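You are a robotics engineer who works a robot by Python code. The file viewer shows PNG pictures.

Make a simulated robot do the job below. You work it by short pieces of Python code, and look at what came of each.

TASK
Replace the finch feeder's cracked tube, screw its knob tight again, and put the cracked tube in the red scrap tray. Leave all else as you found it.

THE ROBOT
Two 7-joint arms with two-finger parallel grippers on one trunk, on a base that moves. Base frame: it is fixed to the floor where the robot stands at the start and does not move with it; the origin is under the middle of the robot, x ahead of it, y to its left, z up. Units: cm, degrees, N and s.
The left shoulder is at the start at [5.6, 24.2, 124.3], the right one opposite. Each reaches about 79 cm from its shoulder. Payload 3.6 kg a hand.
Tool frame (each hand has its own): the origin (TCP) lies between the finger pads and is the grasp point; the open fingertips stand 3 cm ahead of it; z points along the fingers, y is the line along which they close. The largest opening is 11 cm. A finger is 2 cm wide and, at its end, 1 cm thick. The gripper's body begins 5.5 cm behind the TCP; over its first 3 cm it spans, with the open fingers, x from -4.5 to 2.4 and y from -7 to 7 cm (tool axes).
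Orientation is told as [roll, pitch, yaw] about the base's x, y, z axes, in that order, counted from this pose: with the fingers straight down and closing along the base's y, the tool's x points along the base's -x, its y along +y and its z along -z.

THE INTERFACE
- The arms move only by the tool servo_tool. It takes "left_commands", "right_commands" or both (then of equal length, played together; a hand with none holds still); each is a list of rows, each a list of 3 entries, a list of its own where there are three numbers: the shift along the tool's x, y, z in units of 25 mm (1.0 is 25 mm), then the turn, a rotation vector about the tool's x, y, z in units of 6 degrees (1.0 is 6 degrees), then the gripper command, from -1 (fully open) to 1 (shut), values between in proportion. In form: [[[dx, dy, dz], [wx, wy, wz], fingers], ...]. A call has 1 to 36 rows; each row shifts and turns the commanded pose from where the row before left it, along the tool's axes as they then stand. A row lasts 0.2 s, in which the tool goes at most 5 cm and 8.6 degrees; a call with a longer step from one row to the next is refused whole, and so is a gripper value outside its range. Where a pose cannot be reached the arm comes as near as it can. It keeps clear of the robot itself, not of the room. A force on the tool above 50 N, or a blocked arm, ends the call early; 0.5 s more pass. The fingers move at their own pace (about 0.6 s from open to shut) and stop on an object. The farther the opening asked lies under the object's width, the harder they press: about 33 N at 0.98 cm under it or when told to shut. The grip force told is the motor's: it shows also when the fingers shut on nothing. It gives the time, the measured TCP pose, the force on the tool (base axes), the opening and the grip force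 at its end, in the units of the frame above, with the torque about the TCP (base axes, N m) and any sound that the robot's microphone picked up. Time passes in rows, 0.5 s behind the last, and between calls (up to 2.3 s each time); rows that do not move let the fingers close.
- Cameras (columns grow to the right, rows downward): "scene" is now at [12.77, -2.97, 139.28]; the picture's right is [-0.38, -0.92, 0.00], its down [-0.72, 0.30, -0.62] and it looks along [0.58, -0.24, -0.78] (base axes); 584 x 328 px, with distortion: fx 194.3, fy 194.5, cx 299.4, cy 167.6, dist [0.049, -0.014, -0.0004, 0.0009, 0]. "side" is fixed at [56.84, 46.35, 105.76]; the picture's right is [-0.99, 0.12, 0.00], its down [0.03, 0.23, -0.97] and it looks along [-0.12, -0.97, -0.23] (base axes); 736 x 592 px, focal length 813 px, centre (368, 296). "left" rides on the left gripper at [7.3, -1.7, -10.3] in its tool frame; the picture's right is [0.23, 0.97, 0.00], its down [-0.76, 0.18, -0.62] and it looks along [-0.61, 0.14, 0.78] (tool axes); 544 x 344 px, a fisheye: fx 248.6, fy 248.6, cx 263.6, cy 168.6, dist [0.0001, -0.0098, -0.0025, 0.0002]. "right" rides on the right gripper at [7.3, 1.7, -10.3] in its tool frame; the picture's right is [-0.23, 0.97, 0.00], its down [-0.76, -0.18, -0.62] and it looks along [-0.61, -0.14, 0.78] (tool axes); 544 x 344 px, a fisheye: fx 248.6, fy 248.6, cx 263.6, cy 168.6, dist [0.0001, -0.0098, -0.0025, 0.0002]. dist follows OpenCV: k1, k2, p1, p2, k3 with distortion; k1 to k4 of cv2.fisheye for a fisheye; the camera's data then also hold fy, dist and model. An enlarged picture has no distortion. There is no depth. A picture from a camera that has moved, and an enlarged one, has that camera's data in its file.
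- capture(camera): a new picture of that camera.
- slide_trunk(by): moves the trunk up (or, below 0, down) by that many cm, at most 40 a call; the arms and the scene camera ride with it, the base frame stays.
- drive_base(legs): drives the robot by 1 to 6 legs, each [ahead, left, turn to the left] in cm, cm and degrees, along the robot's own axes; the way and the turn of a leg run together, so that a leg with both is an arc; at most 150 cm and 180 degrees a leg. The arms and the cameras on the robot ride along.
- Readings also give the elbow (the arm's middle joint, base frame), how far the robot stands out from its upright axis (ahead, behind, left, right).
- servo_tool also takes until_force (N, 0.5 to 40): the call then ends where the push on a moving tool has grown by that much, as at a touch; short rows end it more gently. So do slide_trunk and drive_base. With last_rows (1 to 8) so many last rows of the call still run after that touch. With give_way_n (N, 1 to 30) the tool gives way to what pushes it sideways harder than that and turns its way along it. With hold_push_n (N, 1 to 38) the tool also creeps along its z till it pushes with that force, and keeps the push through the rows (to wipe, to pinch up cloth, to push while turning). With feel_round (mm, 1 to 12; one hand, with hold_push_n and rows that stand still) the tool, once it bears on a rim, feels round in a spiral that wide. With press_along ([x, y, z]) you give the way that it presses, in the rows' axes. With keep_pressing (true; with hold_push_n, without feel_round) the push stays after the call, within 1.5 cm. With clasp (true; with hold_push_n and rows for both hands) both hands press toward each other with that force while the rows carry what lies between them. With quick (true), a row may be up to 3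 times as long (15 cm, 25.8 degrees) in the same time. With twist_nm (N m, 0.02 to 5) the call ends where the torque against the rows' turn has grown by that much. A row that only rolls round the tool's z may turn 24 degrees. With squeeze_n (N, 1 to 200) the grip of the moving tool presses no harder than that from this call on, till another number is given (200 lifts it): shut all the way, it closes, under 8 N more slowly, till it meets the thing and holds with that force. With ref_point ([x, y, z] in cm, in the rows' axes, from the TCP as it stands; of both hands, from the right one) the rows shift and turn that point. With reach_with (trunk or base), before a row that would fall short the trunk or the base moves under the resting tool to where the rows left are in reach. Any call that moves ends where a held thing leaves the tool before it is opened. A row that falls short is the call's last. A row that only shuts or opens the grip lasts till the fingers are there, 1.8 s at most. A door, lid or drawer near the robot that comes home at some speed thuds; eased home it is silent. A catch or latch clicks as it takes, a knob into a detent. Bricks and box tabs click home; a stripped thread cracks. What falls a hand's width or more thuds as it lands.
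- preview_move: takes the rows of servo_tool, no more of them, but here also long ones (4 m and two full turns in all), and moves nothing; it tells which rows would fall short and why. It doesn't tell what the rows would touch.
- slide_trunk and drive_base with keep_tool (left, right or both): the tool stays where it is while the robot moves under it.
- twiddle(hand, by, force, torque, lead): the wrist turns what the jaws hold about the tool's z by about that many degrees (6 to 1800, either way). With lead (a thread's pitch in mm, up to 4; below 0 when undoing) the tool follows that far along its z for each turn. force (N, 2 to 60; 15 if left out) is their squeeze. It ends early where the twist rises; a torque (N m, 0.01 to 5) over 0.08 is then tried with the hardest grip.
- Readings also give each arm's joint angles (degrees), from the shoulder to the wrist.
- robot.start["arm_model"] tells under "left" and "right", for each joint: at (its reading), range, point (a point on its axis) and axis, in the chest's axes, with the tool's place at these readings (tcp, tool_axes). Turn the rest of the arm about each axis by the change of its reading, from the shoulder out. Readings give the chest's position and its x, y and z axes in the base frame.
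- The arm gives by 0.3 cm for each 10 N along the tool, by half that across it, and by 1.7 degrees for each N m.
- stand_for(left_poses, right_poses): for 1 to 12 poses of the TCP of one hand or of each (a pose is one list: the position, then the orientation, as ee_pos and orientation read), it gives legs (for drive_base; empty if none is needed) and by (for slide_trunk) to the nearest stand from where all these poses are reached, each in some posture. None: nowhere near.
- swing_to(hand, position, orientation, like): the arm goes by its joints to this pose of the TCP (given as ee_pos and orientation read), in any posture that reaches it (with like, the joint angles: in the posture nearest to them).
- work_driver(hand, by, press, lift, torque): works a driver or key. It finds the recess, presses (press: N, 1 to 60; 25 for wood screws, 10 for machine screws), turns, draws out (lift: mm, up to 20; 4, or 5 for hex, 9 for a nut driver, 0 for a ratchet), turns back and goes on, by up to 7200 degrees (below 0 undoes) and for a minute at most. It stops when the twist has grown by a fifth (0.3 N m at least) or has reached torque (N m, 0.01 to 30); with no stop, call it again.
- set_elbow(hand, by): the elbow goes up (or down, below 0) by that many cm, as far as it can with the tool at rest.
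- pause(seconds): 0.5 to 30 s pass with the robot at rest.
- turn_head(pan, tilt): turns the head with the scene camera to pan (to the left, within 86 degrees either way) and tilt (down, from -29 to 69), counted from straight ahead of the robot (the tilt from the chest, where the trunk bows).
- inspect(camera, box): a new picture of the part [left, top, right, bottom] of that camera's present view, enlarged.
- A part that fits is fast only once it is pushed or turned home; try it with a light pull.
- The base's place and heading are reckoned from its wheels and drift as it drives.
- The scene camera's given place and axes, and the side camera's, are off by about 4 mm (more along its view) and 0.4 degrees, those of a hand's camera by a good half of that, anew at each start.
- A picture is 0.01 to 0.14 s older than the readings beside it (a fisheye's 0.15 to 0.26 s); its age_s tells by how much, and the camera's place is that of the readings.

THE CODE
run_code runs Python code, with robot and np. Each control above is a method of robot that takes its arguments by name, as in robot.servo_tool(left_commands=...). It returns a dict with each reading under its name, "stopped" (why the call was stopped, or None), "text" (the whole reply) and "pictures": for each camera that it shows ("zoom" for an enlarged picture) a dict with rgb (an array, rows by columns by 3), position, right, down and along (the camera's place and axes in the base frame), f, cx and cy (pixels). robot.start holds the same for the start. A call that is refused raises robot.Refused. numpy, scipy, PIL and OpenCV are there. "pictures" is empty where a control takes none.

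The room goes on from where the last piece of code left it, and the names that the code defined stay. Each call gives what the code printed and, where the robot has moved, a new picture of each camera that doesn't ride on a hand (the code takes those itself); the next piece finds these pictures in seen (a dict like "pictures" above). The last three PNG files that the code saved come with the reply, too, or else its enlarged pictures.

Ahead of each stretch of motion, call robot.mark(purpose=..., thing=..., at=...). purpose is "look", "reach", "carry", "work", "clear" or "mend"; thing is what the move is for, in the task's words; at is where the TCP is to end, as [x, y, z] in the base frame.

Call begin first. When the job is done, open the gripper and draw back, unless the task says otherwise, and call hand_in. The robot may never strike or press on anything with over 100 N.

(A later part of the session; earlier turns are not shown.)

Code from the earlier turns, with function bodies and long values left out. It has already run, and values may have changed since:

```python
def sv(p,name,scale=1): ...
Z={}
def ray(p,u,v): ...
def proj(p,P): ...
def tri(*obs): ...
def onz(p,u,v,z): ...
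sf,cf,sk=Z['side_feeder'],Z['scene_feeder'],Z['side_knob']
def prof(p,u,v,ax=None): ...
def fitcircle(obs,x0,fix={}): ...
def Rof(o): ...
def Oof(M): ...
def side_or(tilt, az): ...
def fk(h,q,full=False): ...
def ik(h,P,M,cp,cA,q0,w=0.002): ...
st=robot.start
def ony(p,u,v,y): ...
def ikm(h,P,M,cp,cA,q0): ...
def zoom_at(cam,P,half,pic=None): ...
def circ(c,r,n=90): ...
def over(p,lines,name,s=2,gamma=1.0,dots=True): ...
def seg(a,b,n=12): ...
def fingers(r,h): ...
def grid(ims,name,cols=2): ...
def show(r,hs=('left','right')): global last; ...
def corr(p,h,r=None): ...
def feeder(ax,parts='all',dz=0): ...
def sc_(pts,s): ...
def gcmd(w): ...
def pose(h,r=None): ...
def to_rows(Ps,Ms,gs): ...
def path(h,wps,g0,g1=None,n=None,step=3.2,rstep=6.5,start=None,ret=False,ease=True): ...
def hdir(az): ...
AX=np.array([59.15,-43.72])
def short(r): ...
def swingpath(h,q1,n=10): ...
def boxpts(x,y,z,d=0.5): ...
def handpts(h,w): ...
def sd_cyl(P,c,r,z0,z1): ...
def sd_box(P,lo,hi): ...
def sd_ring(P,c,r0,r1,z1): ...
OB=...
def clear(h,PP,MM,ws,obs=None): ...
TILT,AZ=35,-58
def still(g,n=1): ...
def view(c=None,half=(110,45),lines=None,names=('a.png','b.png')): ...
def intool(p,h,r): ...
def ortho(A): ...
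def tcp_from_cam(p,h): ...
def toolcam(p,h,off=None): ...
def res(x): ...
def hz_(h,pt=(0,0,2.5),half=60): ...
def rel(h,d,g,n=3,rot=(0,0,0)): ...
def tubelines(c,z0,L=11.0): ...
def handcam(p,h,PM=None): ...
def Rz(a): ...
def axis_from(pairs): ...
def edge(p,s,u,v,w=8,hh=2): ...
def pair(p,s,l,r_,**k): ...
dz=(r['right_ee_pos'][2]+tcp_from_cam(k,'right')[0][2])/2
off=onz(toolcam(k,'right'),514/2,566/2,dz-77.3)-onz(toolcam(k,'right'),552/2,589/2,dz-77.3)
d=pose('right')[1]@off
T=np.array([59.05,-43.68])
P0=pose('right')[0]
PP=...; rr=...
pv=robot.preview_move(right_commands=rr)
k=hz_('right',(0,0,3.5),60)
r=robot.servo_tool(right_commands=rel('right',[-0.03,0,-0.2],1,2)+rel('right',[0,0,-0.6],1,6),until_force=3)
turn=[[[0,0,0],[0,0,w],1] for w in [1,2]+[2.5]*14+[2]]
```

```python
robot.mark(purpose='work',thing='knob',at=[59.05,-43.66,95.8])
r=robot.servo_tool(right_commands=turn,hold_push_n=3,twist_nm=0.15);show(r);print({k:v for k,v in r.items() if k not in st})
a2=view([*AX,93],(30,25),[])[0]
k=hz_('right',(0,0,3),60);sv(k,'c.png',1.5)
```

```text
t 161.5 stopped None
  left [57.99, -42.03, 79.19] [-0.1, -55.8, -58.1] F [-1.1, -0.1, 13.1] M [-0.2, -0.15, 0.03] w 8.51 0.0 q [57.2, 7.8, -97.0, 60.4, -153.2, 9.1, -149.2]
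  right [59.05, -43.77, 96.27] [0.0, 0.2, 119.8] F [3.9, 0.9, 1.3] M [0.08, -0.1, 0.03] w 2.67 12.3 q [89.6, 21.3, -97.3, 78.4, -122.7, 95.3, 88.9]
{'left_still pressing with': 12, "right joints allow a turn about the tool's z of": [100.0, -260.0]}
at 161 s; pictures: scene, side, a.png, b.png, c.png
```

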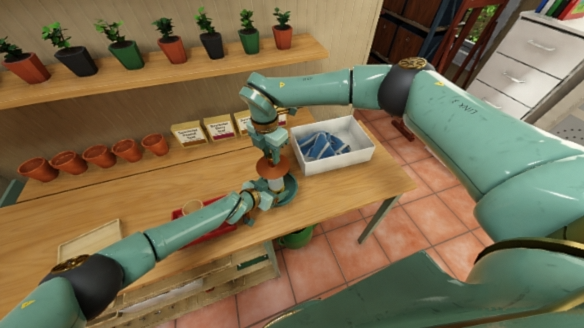

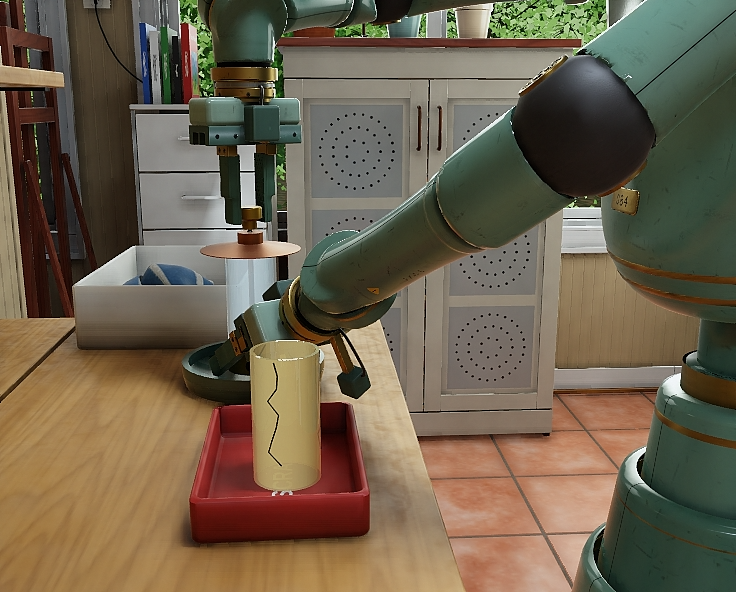

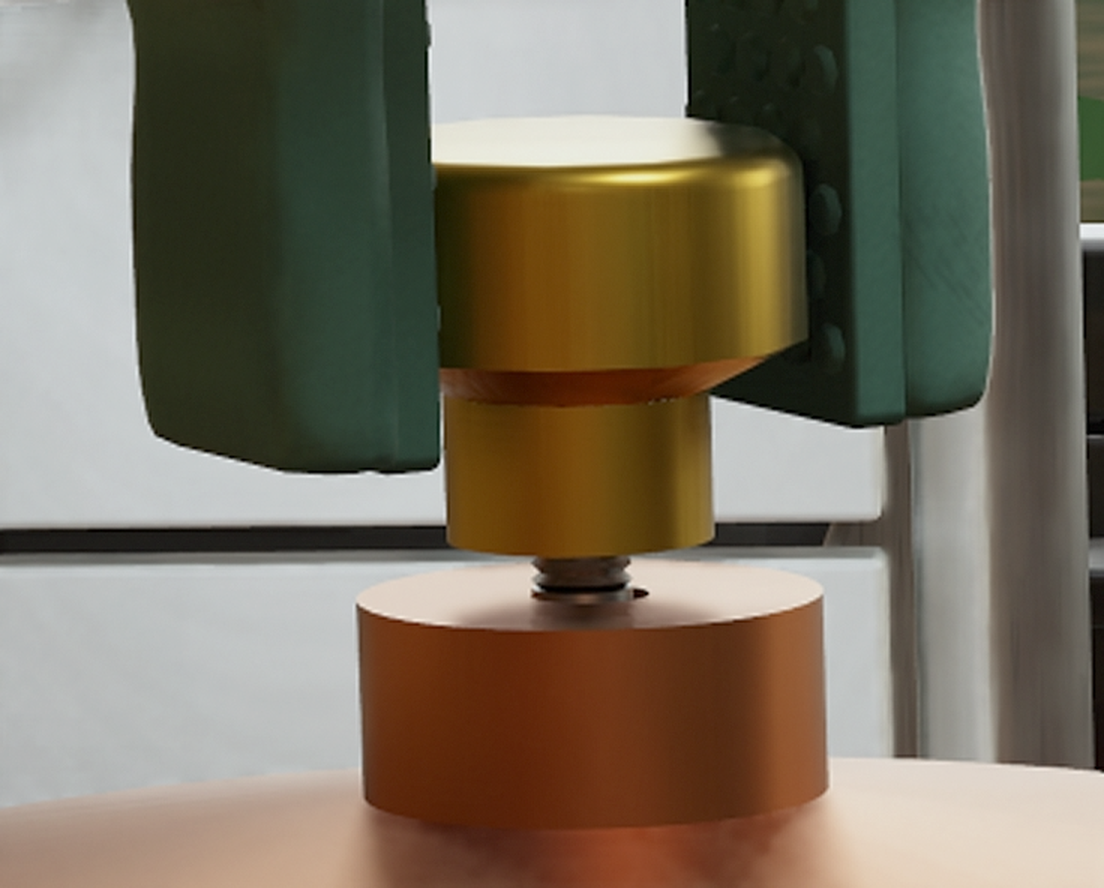

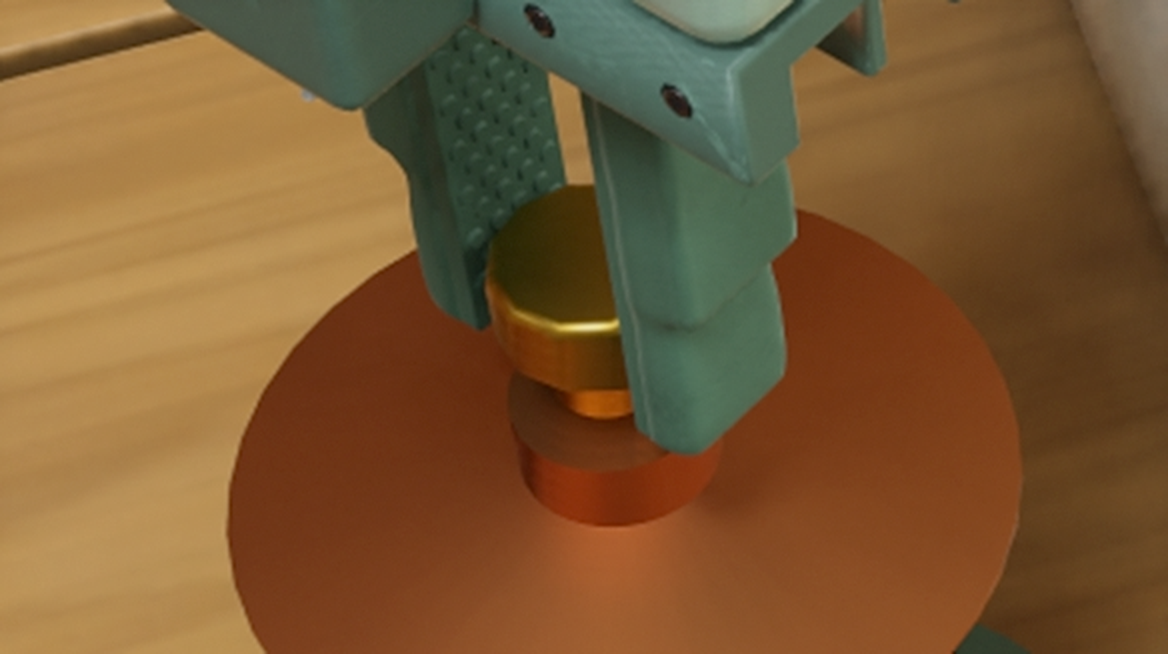

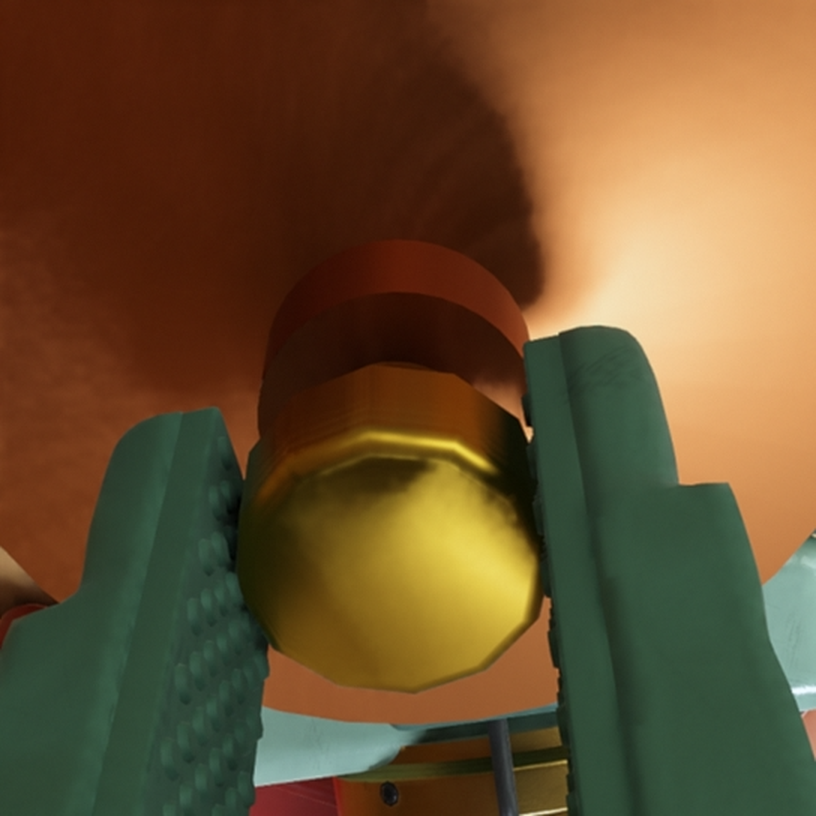

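```python
r=robot.twiddle(hand='right',by=1700,force=15,lead=1.0,torque=0.3);show(r);print({k:v for k,v in r.items() if k not in st});print(r['text'][-500:])
a3=view([*AX,93],(62,25),feeder(AX)[:5])[0]
k=hz_('right',(0,0,3),60);sv(k,'c.png',1.5)
```

```text
t 215.8 stopped the twist at the wrist rose to the torque asked for
  left [57.97, -42.04, 79.19] [-0.1, -55.8, -58.1] F [0.1, 0.1, 12.9] M [-0.25, -0.11, 0.0] w 8.51 0.0 q [57.2, 7.8, -97.1, 60.3, -153.2, 9.0, -149.1]
  right [58.94, -43.56, 95.78] [0.2, 0.1, 72.0] F [-0.2, 0.7, 0.2] M [0.01, -0.02, -0.02] w 4.14 0.0 q [87.3, 21.1, -94.4, 77.7, -125.6, 97.5, 135.3]
{'left_mean force': [-0.15, 0.02, 12.78], 'left_still pressing with': 12, 'right_mean force': [0.44, 0.21, 0.26], 'fingers rolled': 1307.0, 'strokes': 9}
gripper_force: 0.0
right_joint angles: [87.3, 21.1, -94.4, 77.7, -125.6, 97.5, 135.3]
right_elbow: [41.14, -65.78, 119.4]
trunk travel left (down, up): [-35.7, 40.6]
robot x, y, heading: [5.94, -33.24, -0.5]
stands out: [59.2, 29.9, 32.6, 39.4]
chest position: [9.71, -33.03, 124.41]
chest axes: [[0.9949, -0.0057, -0.1006], [0.0057, 1.0, -0.0001], [0.1006, -0.0005, 0.9949]]
head pan, tilt: [-22.6, 51.4]
fingers rolled: 1307.0
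strokes: 9
stopped: the twist at the wrist rose to the torque asked for
at 216 s; pictures: scene, side, a.png, b.png, c.png
```

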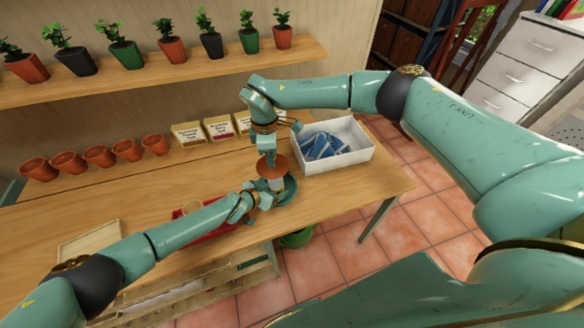

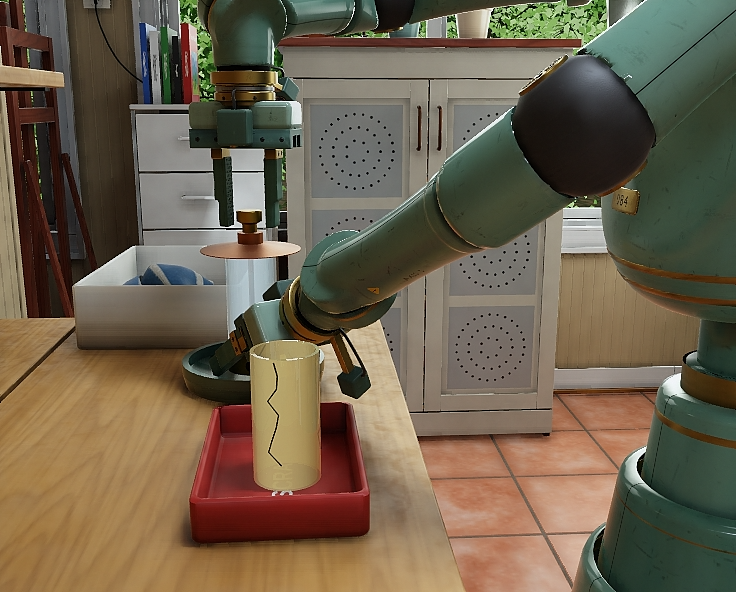

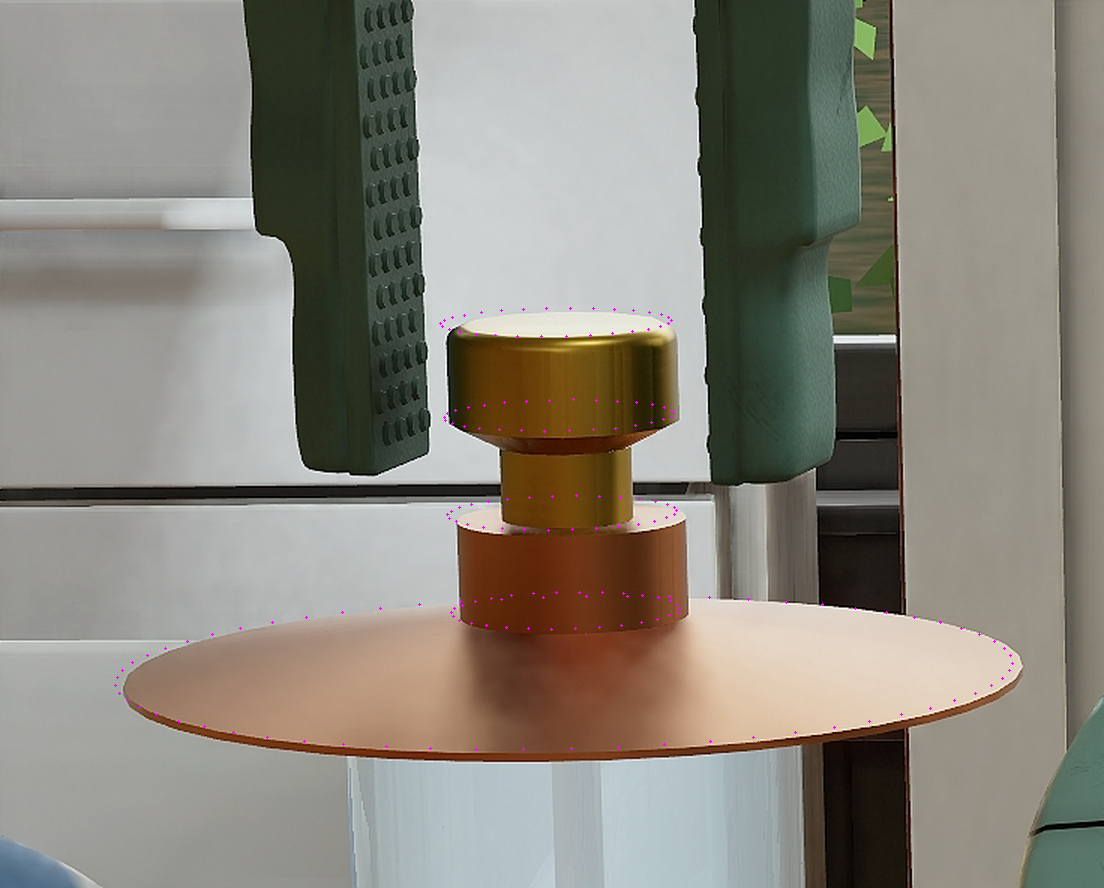

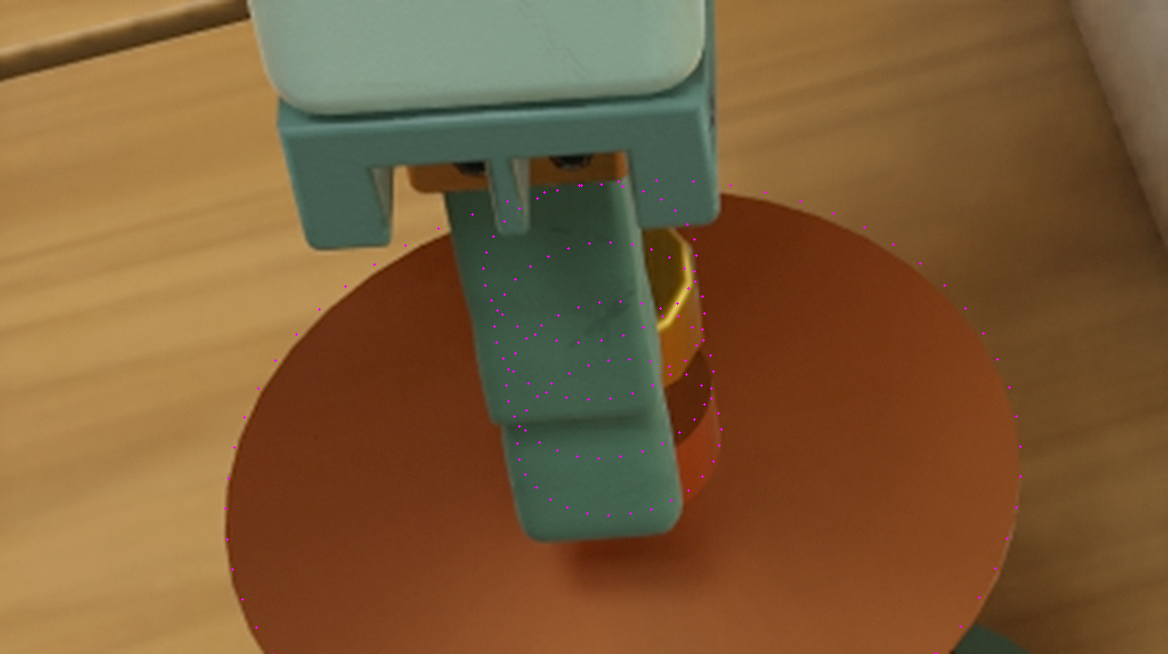

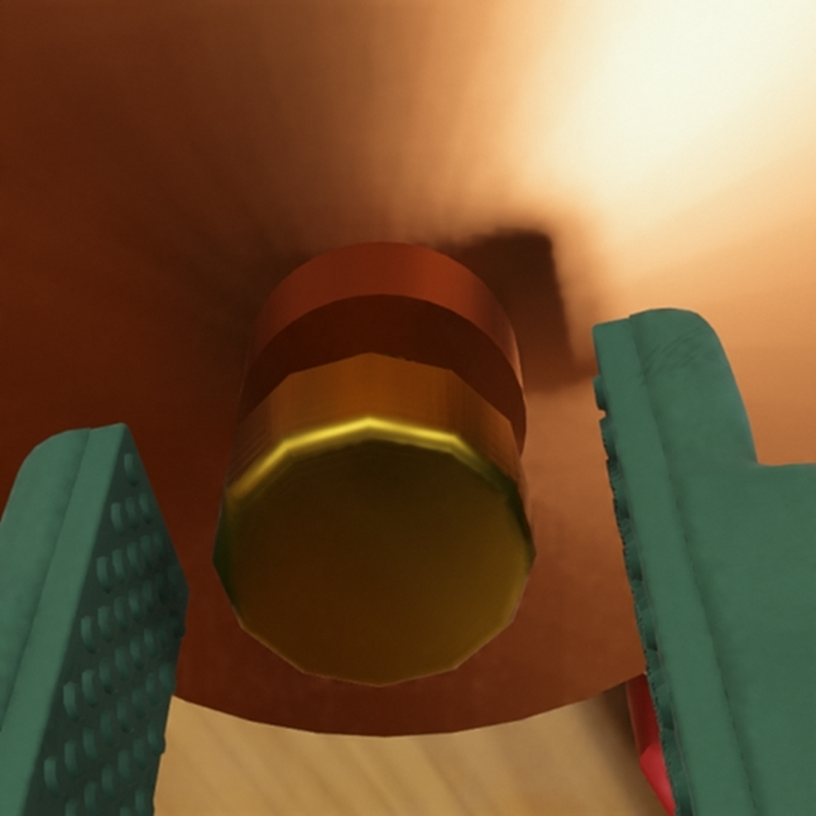

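```python
OB['knob']=lambda P:sd_cyl(P,AX,1.4,90,94.7)
PL=pose('left')[0];PR,MR=pose('right')
endL=np.array([47,-30,94.]);endR=np.array([48,-56,104.])
rl,PP,MM=path('left',[(PL-0.8*hdir(AZ)+[0,0,2],side_or(TILT,AZ)),(PL-7.5*hdir(AZ)+[0,0,7.5],None),(endL,side_or(40,AZ))],gcmd(8.5),gcmd(9.5),n=11,ret=True)
print(clear('left',PP,MM,9.5,['tray','old','rim','tube','roof']))
rr,PP,MM=path('right',[(PR+[0,0,4.2],Rz(8)@MR),(endR,Rz(50)@MR)],gcmd(4.4),-1,n=11,ret=True)
print(clear('right',PP,MM,4.4,['knob','roof']))
pv=robot.preview_move(left_commands=rl,right_commands=rr);print(pv['text']);assert 'every row' in pv['text']
robot.mark(purpose='clear',thing='finch feeder',at=endR.tolist())
r=robot.servo_tool(left_commands=rl,right_commands=rr);show(r)
a=robot.inspect(camera='side',box=[160,190,340,410])['pictures']['zoom'];grid([over(sf,[],None,1),over(a,[],None,1)],'a.png')
b=zoom_at('scene',[*AX,85],45);sv(b,'b.png',2)
c=robot.capture(camera='left')['pictures']['left'];sv(zoom_at('left',[*AX,85],130),'c.png',1.7)
```

```text
{('fing', 'tube'): (1.73, 0), ('fing', 'rim'): (0.49, 0), ('body', 'tube'): (1.17, 0), ('body', 'rim'): (2.5, 0), ('cam', 'tray'): (1.55, 0), ('body', 'roof'): (1.07, 2)}
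{('fing', 'knob'): (0.54, 0), ('fing', 'roof'): (2.07, 0)}
every row is in reach
t 218.6 stopped None
  left [46.98, -30.18, 93.93] [-0.3, -49.3, -57.4] F [0.2, -0.6, 0.4] M [0.0, -0.01, 0.0] w 9.55 0.1 q [65.5, 42.5, -93.5, 122.4, -164.4, 46.5, -150.6]
  right [48.05, -56.22, 104.1] [0.3, 0.1, 122.1] F [0.2, -0.2, -0.3] M [0.04, 0.01, -0.01] w 11.01 0.1 q [102.1, 52.4, -100.3, 116.3, -120.1, 101.1, 89.8]
at 219 s; pictures: scene, side, a.png, b.png, c.png
```

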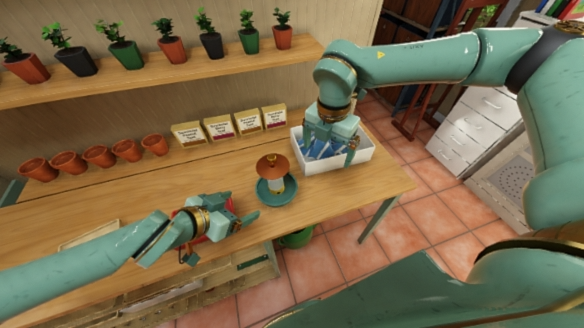

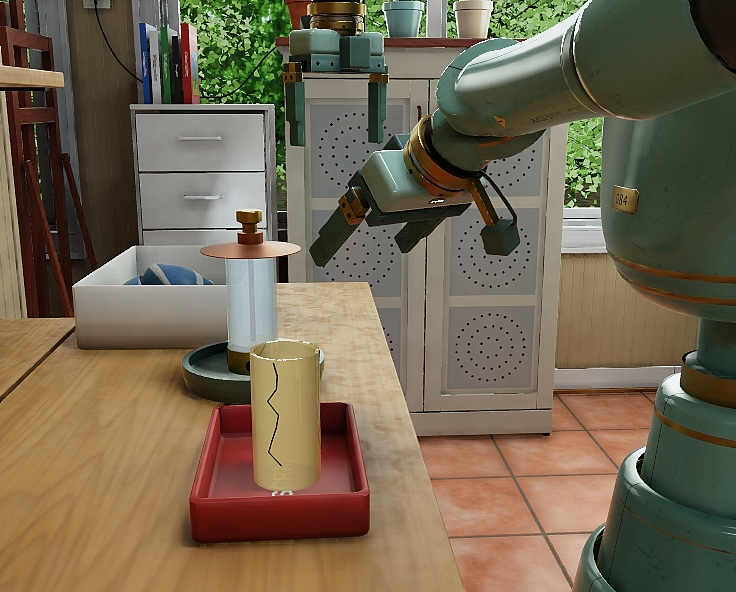

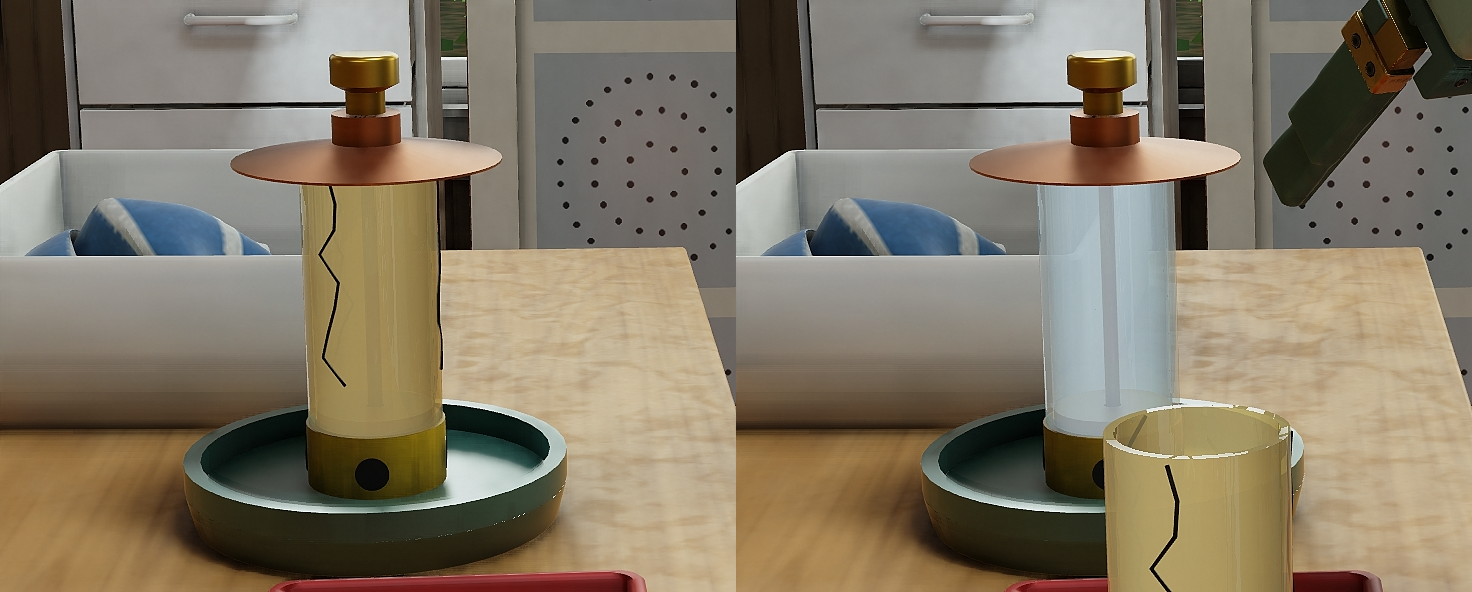

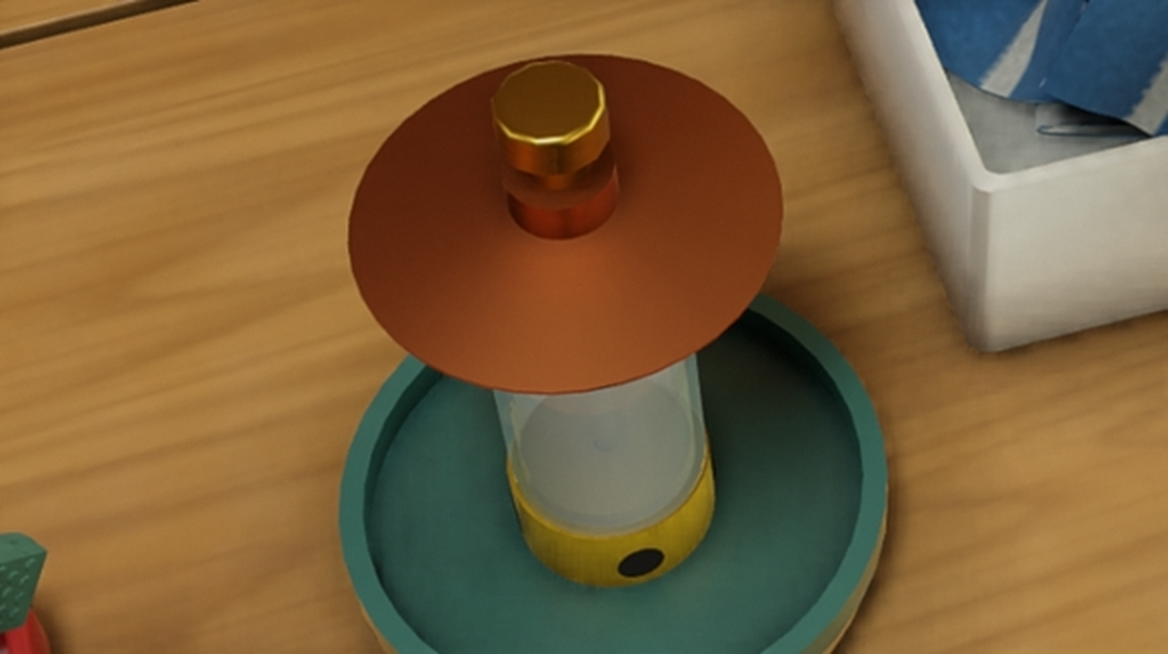

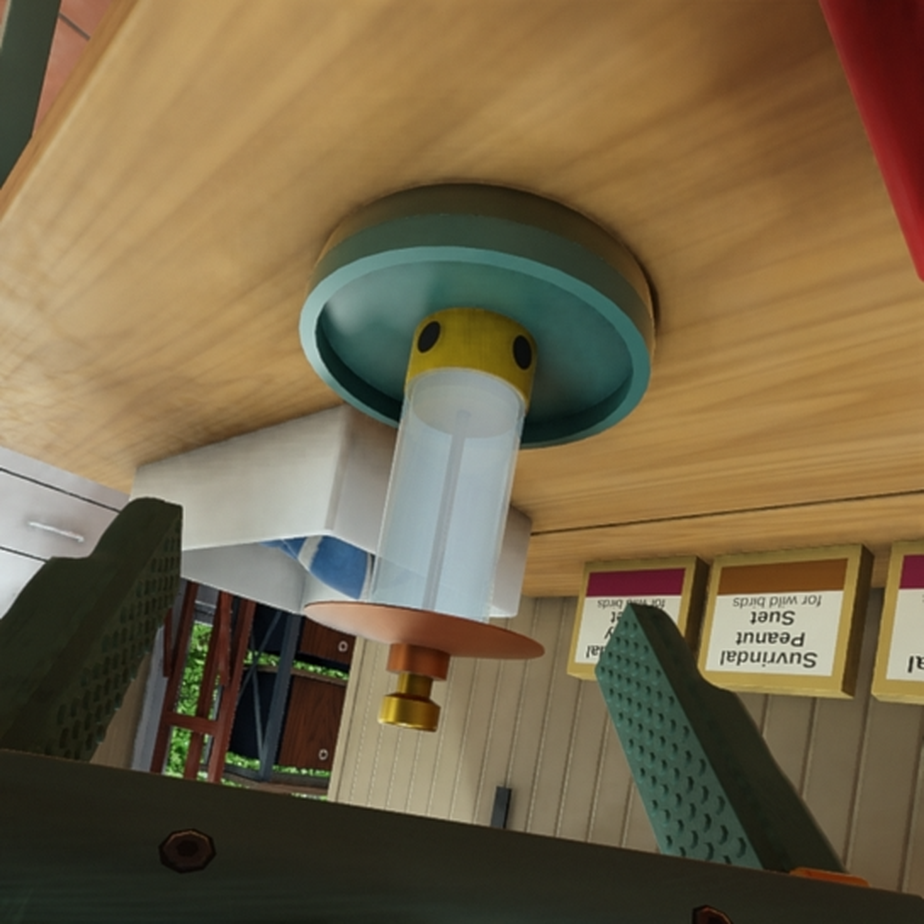

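Request:
hand_in()

```text
Handed in.
```

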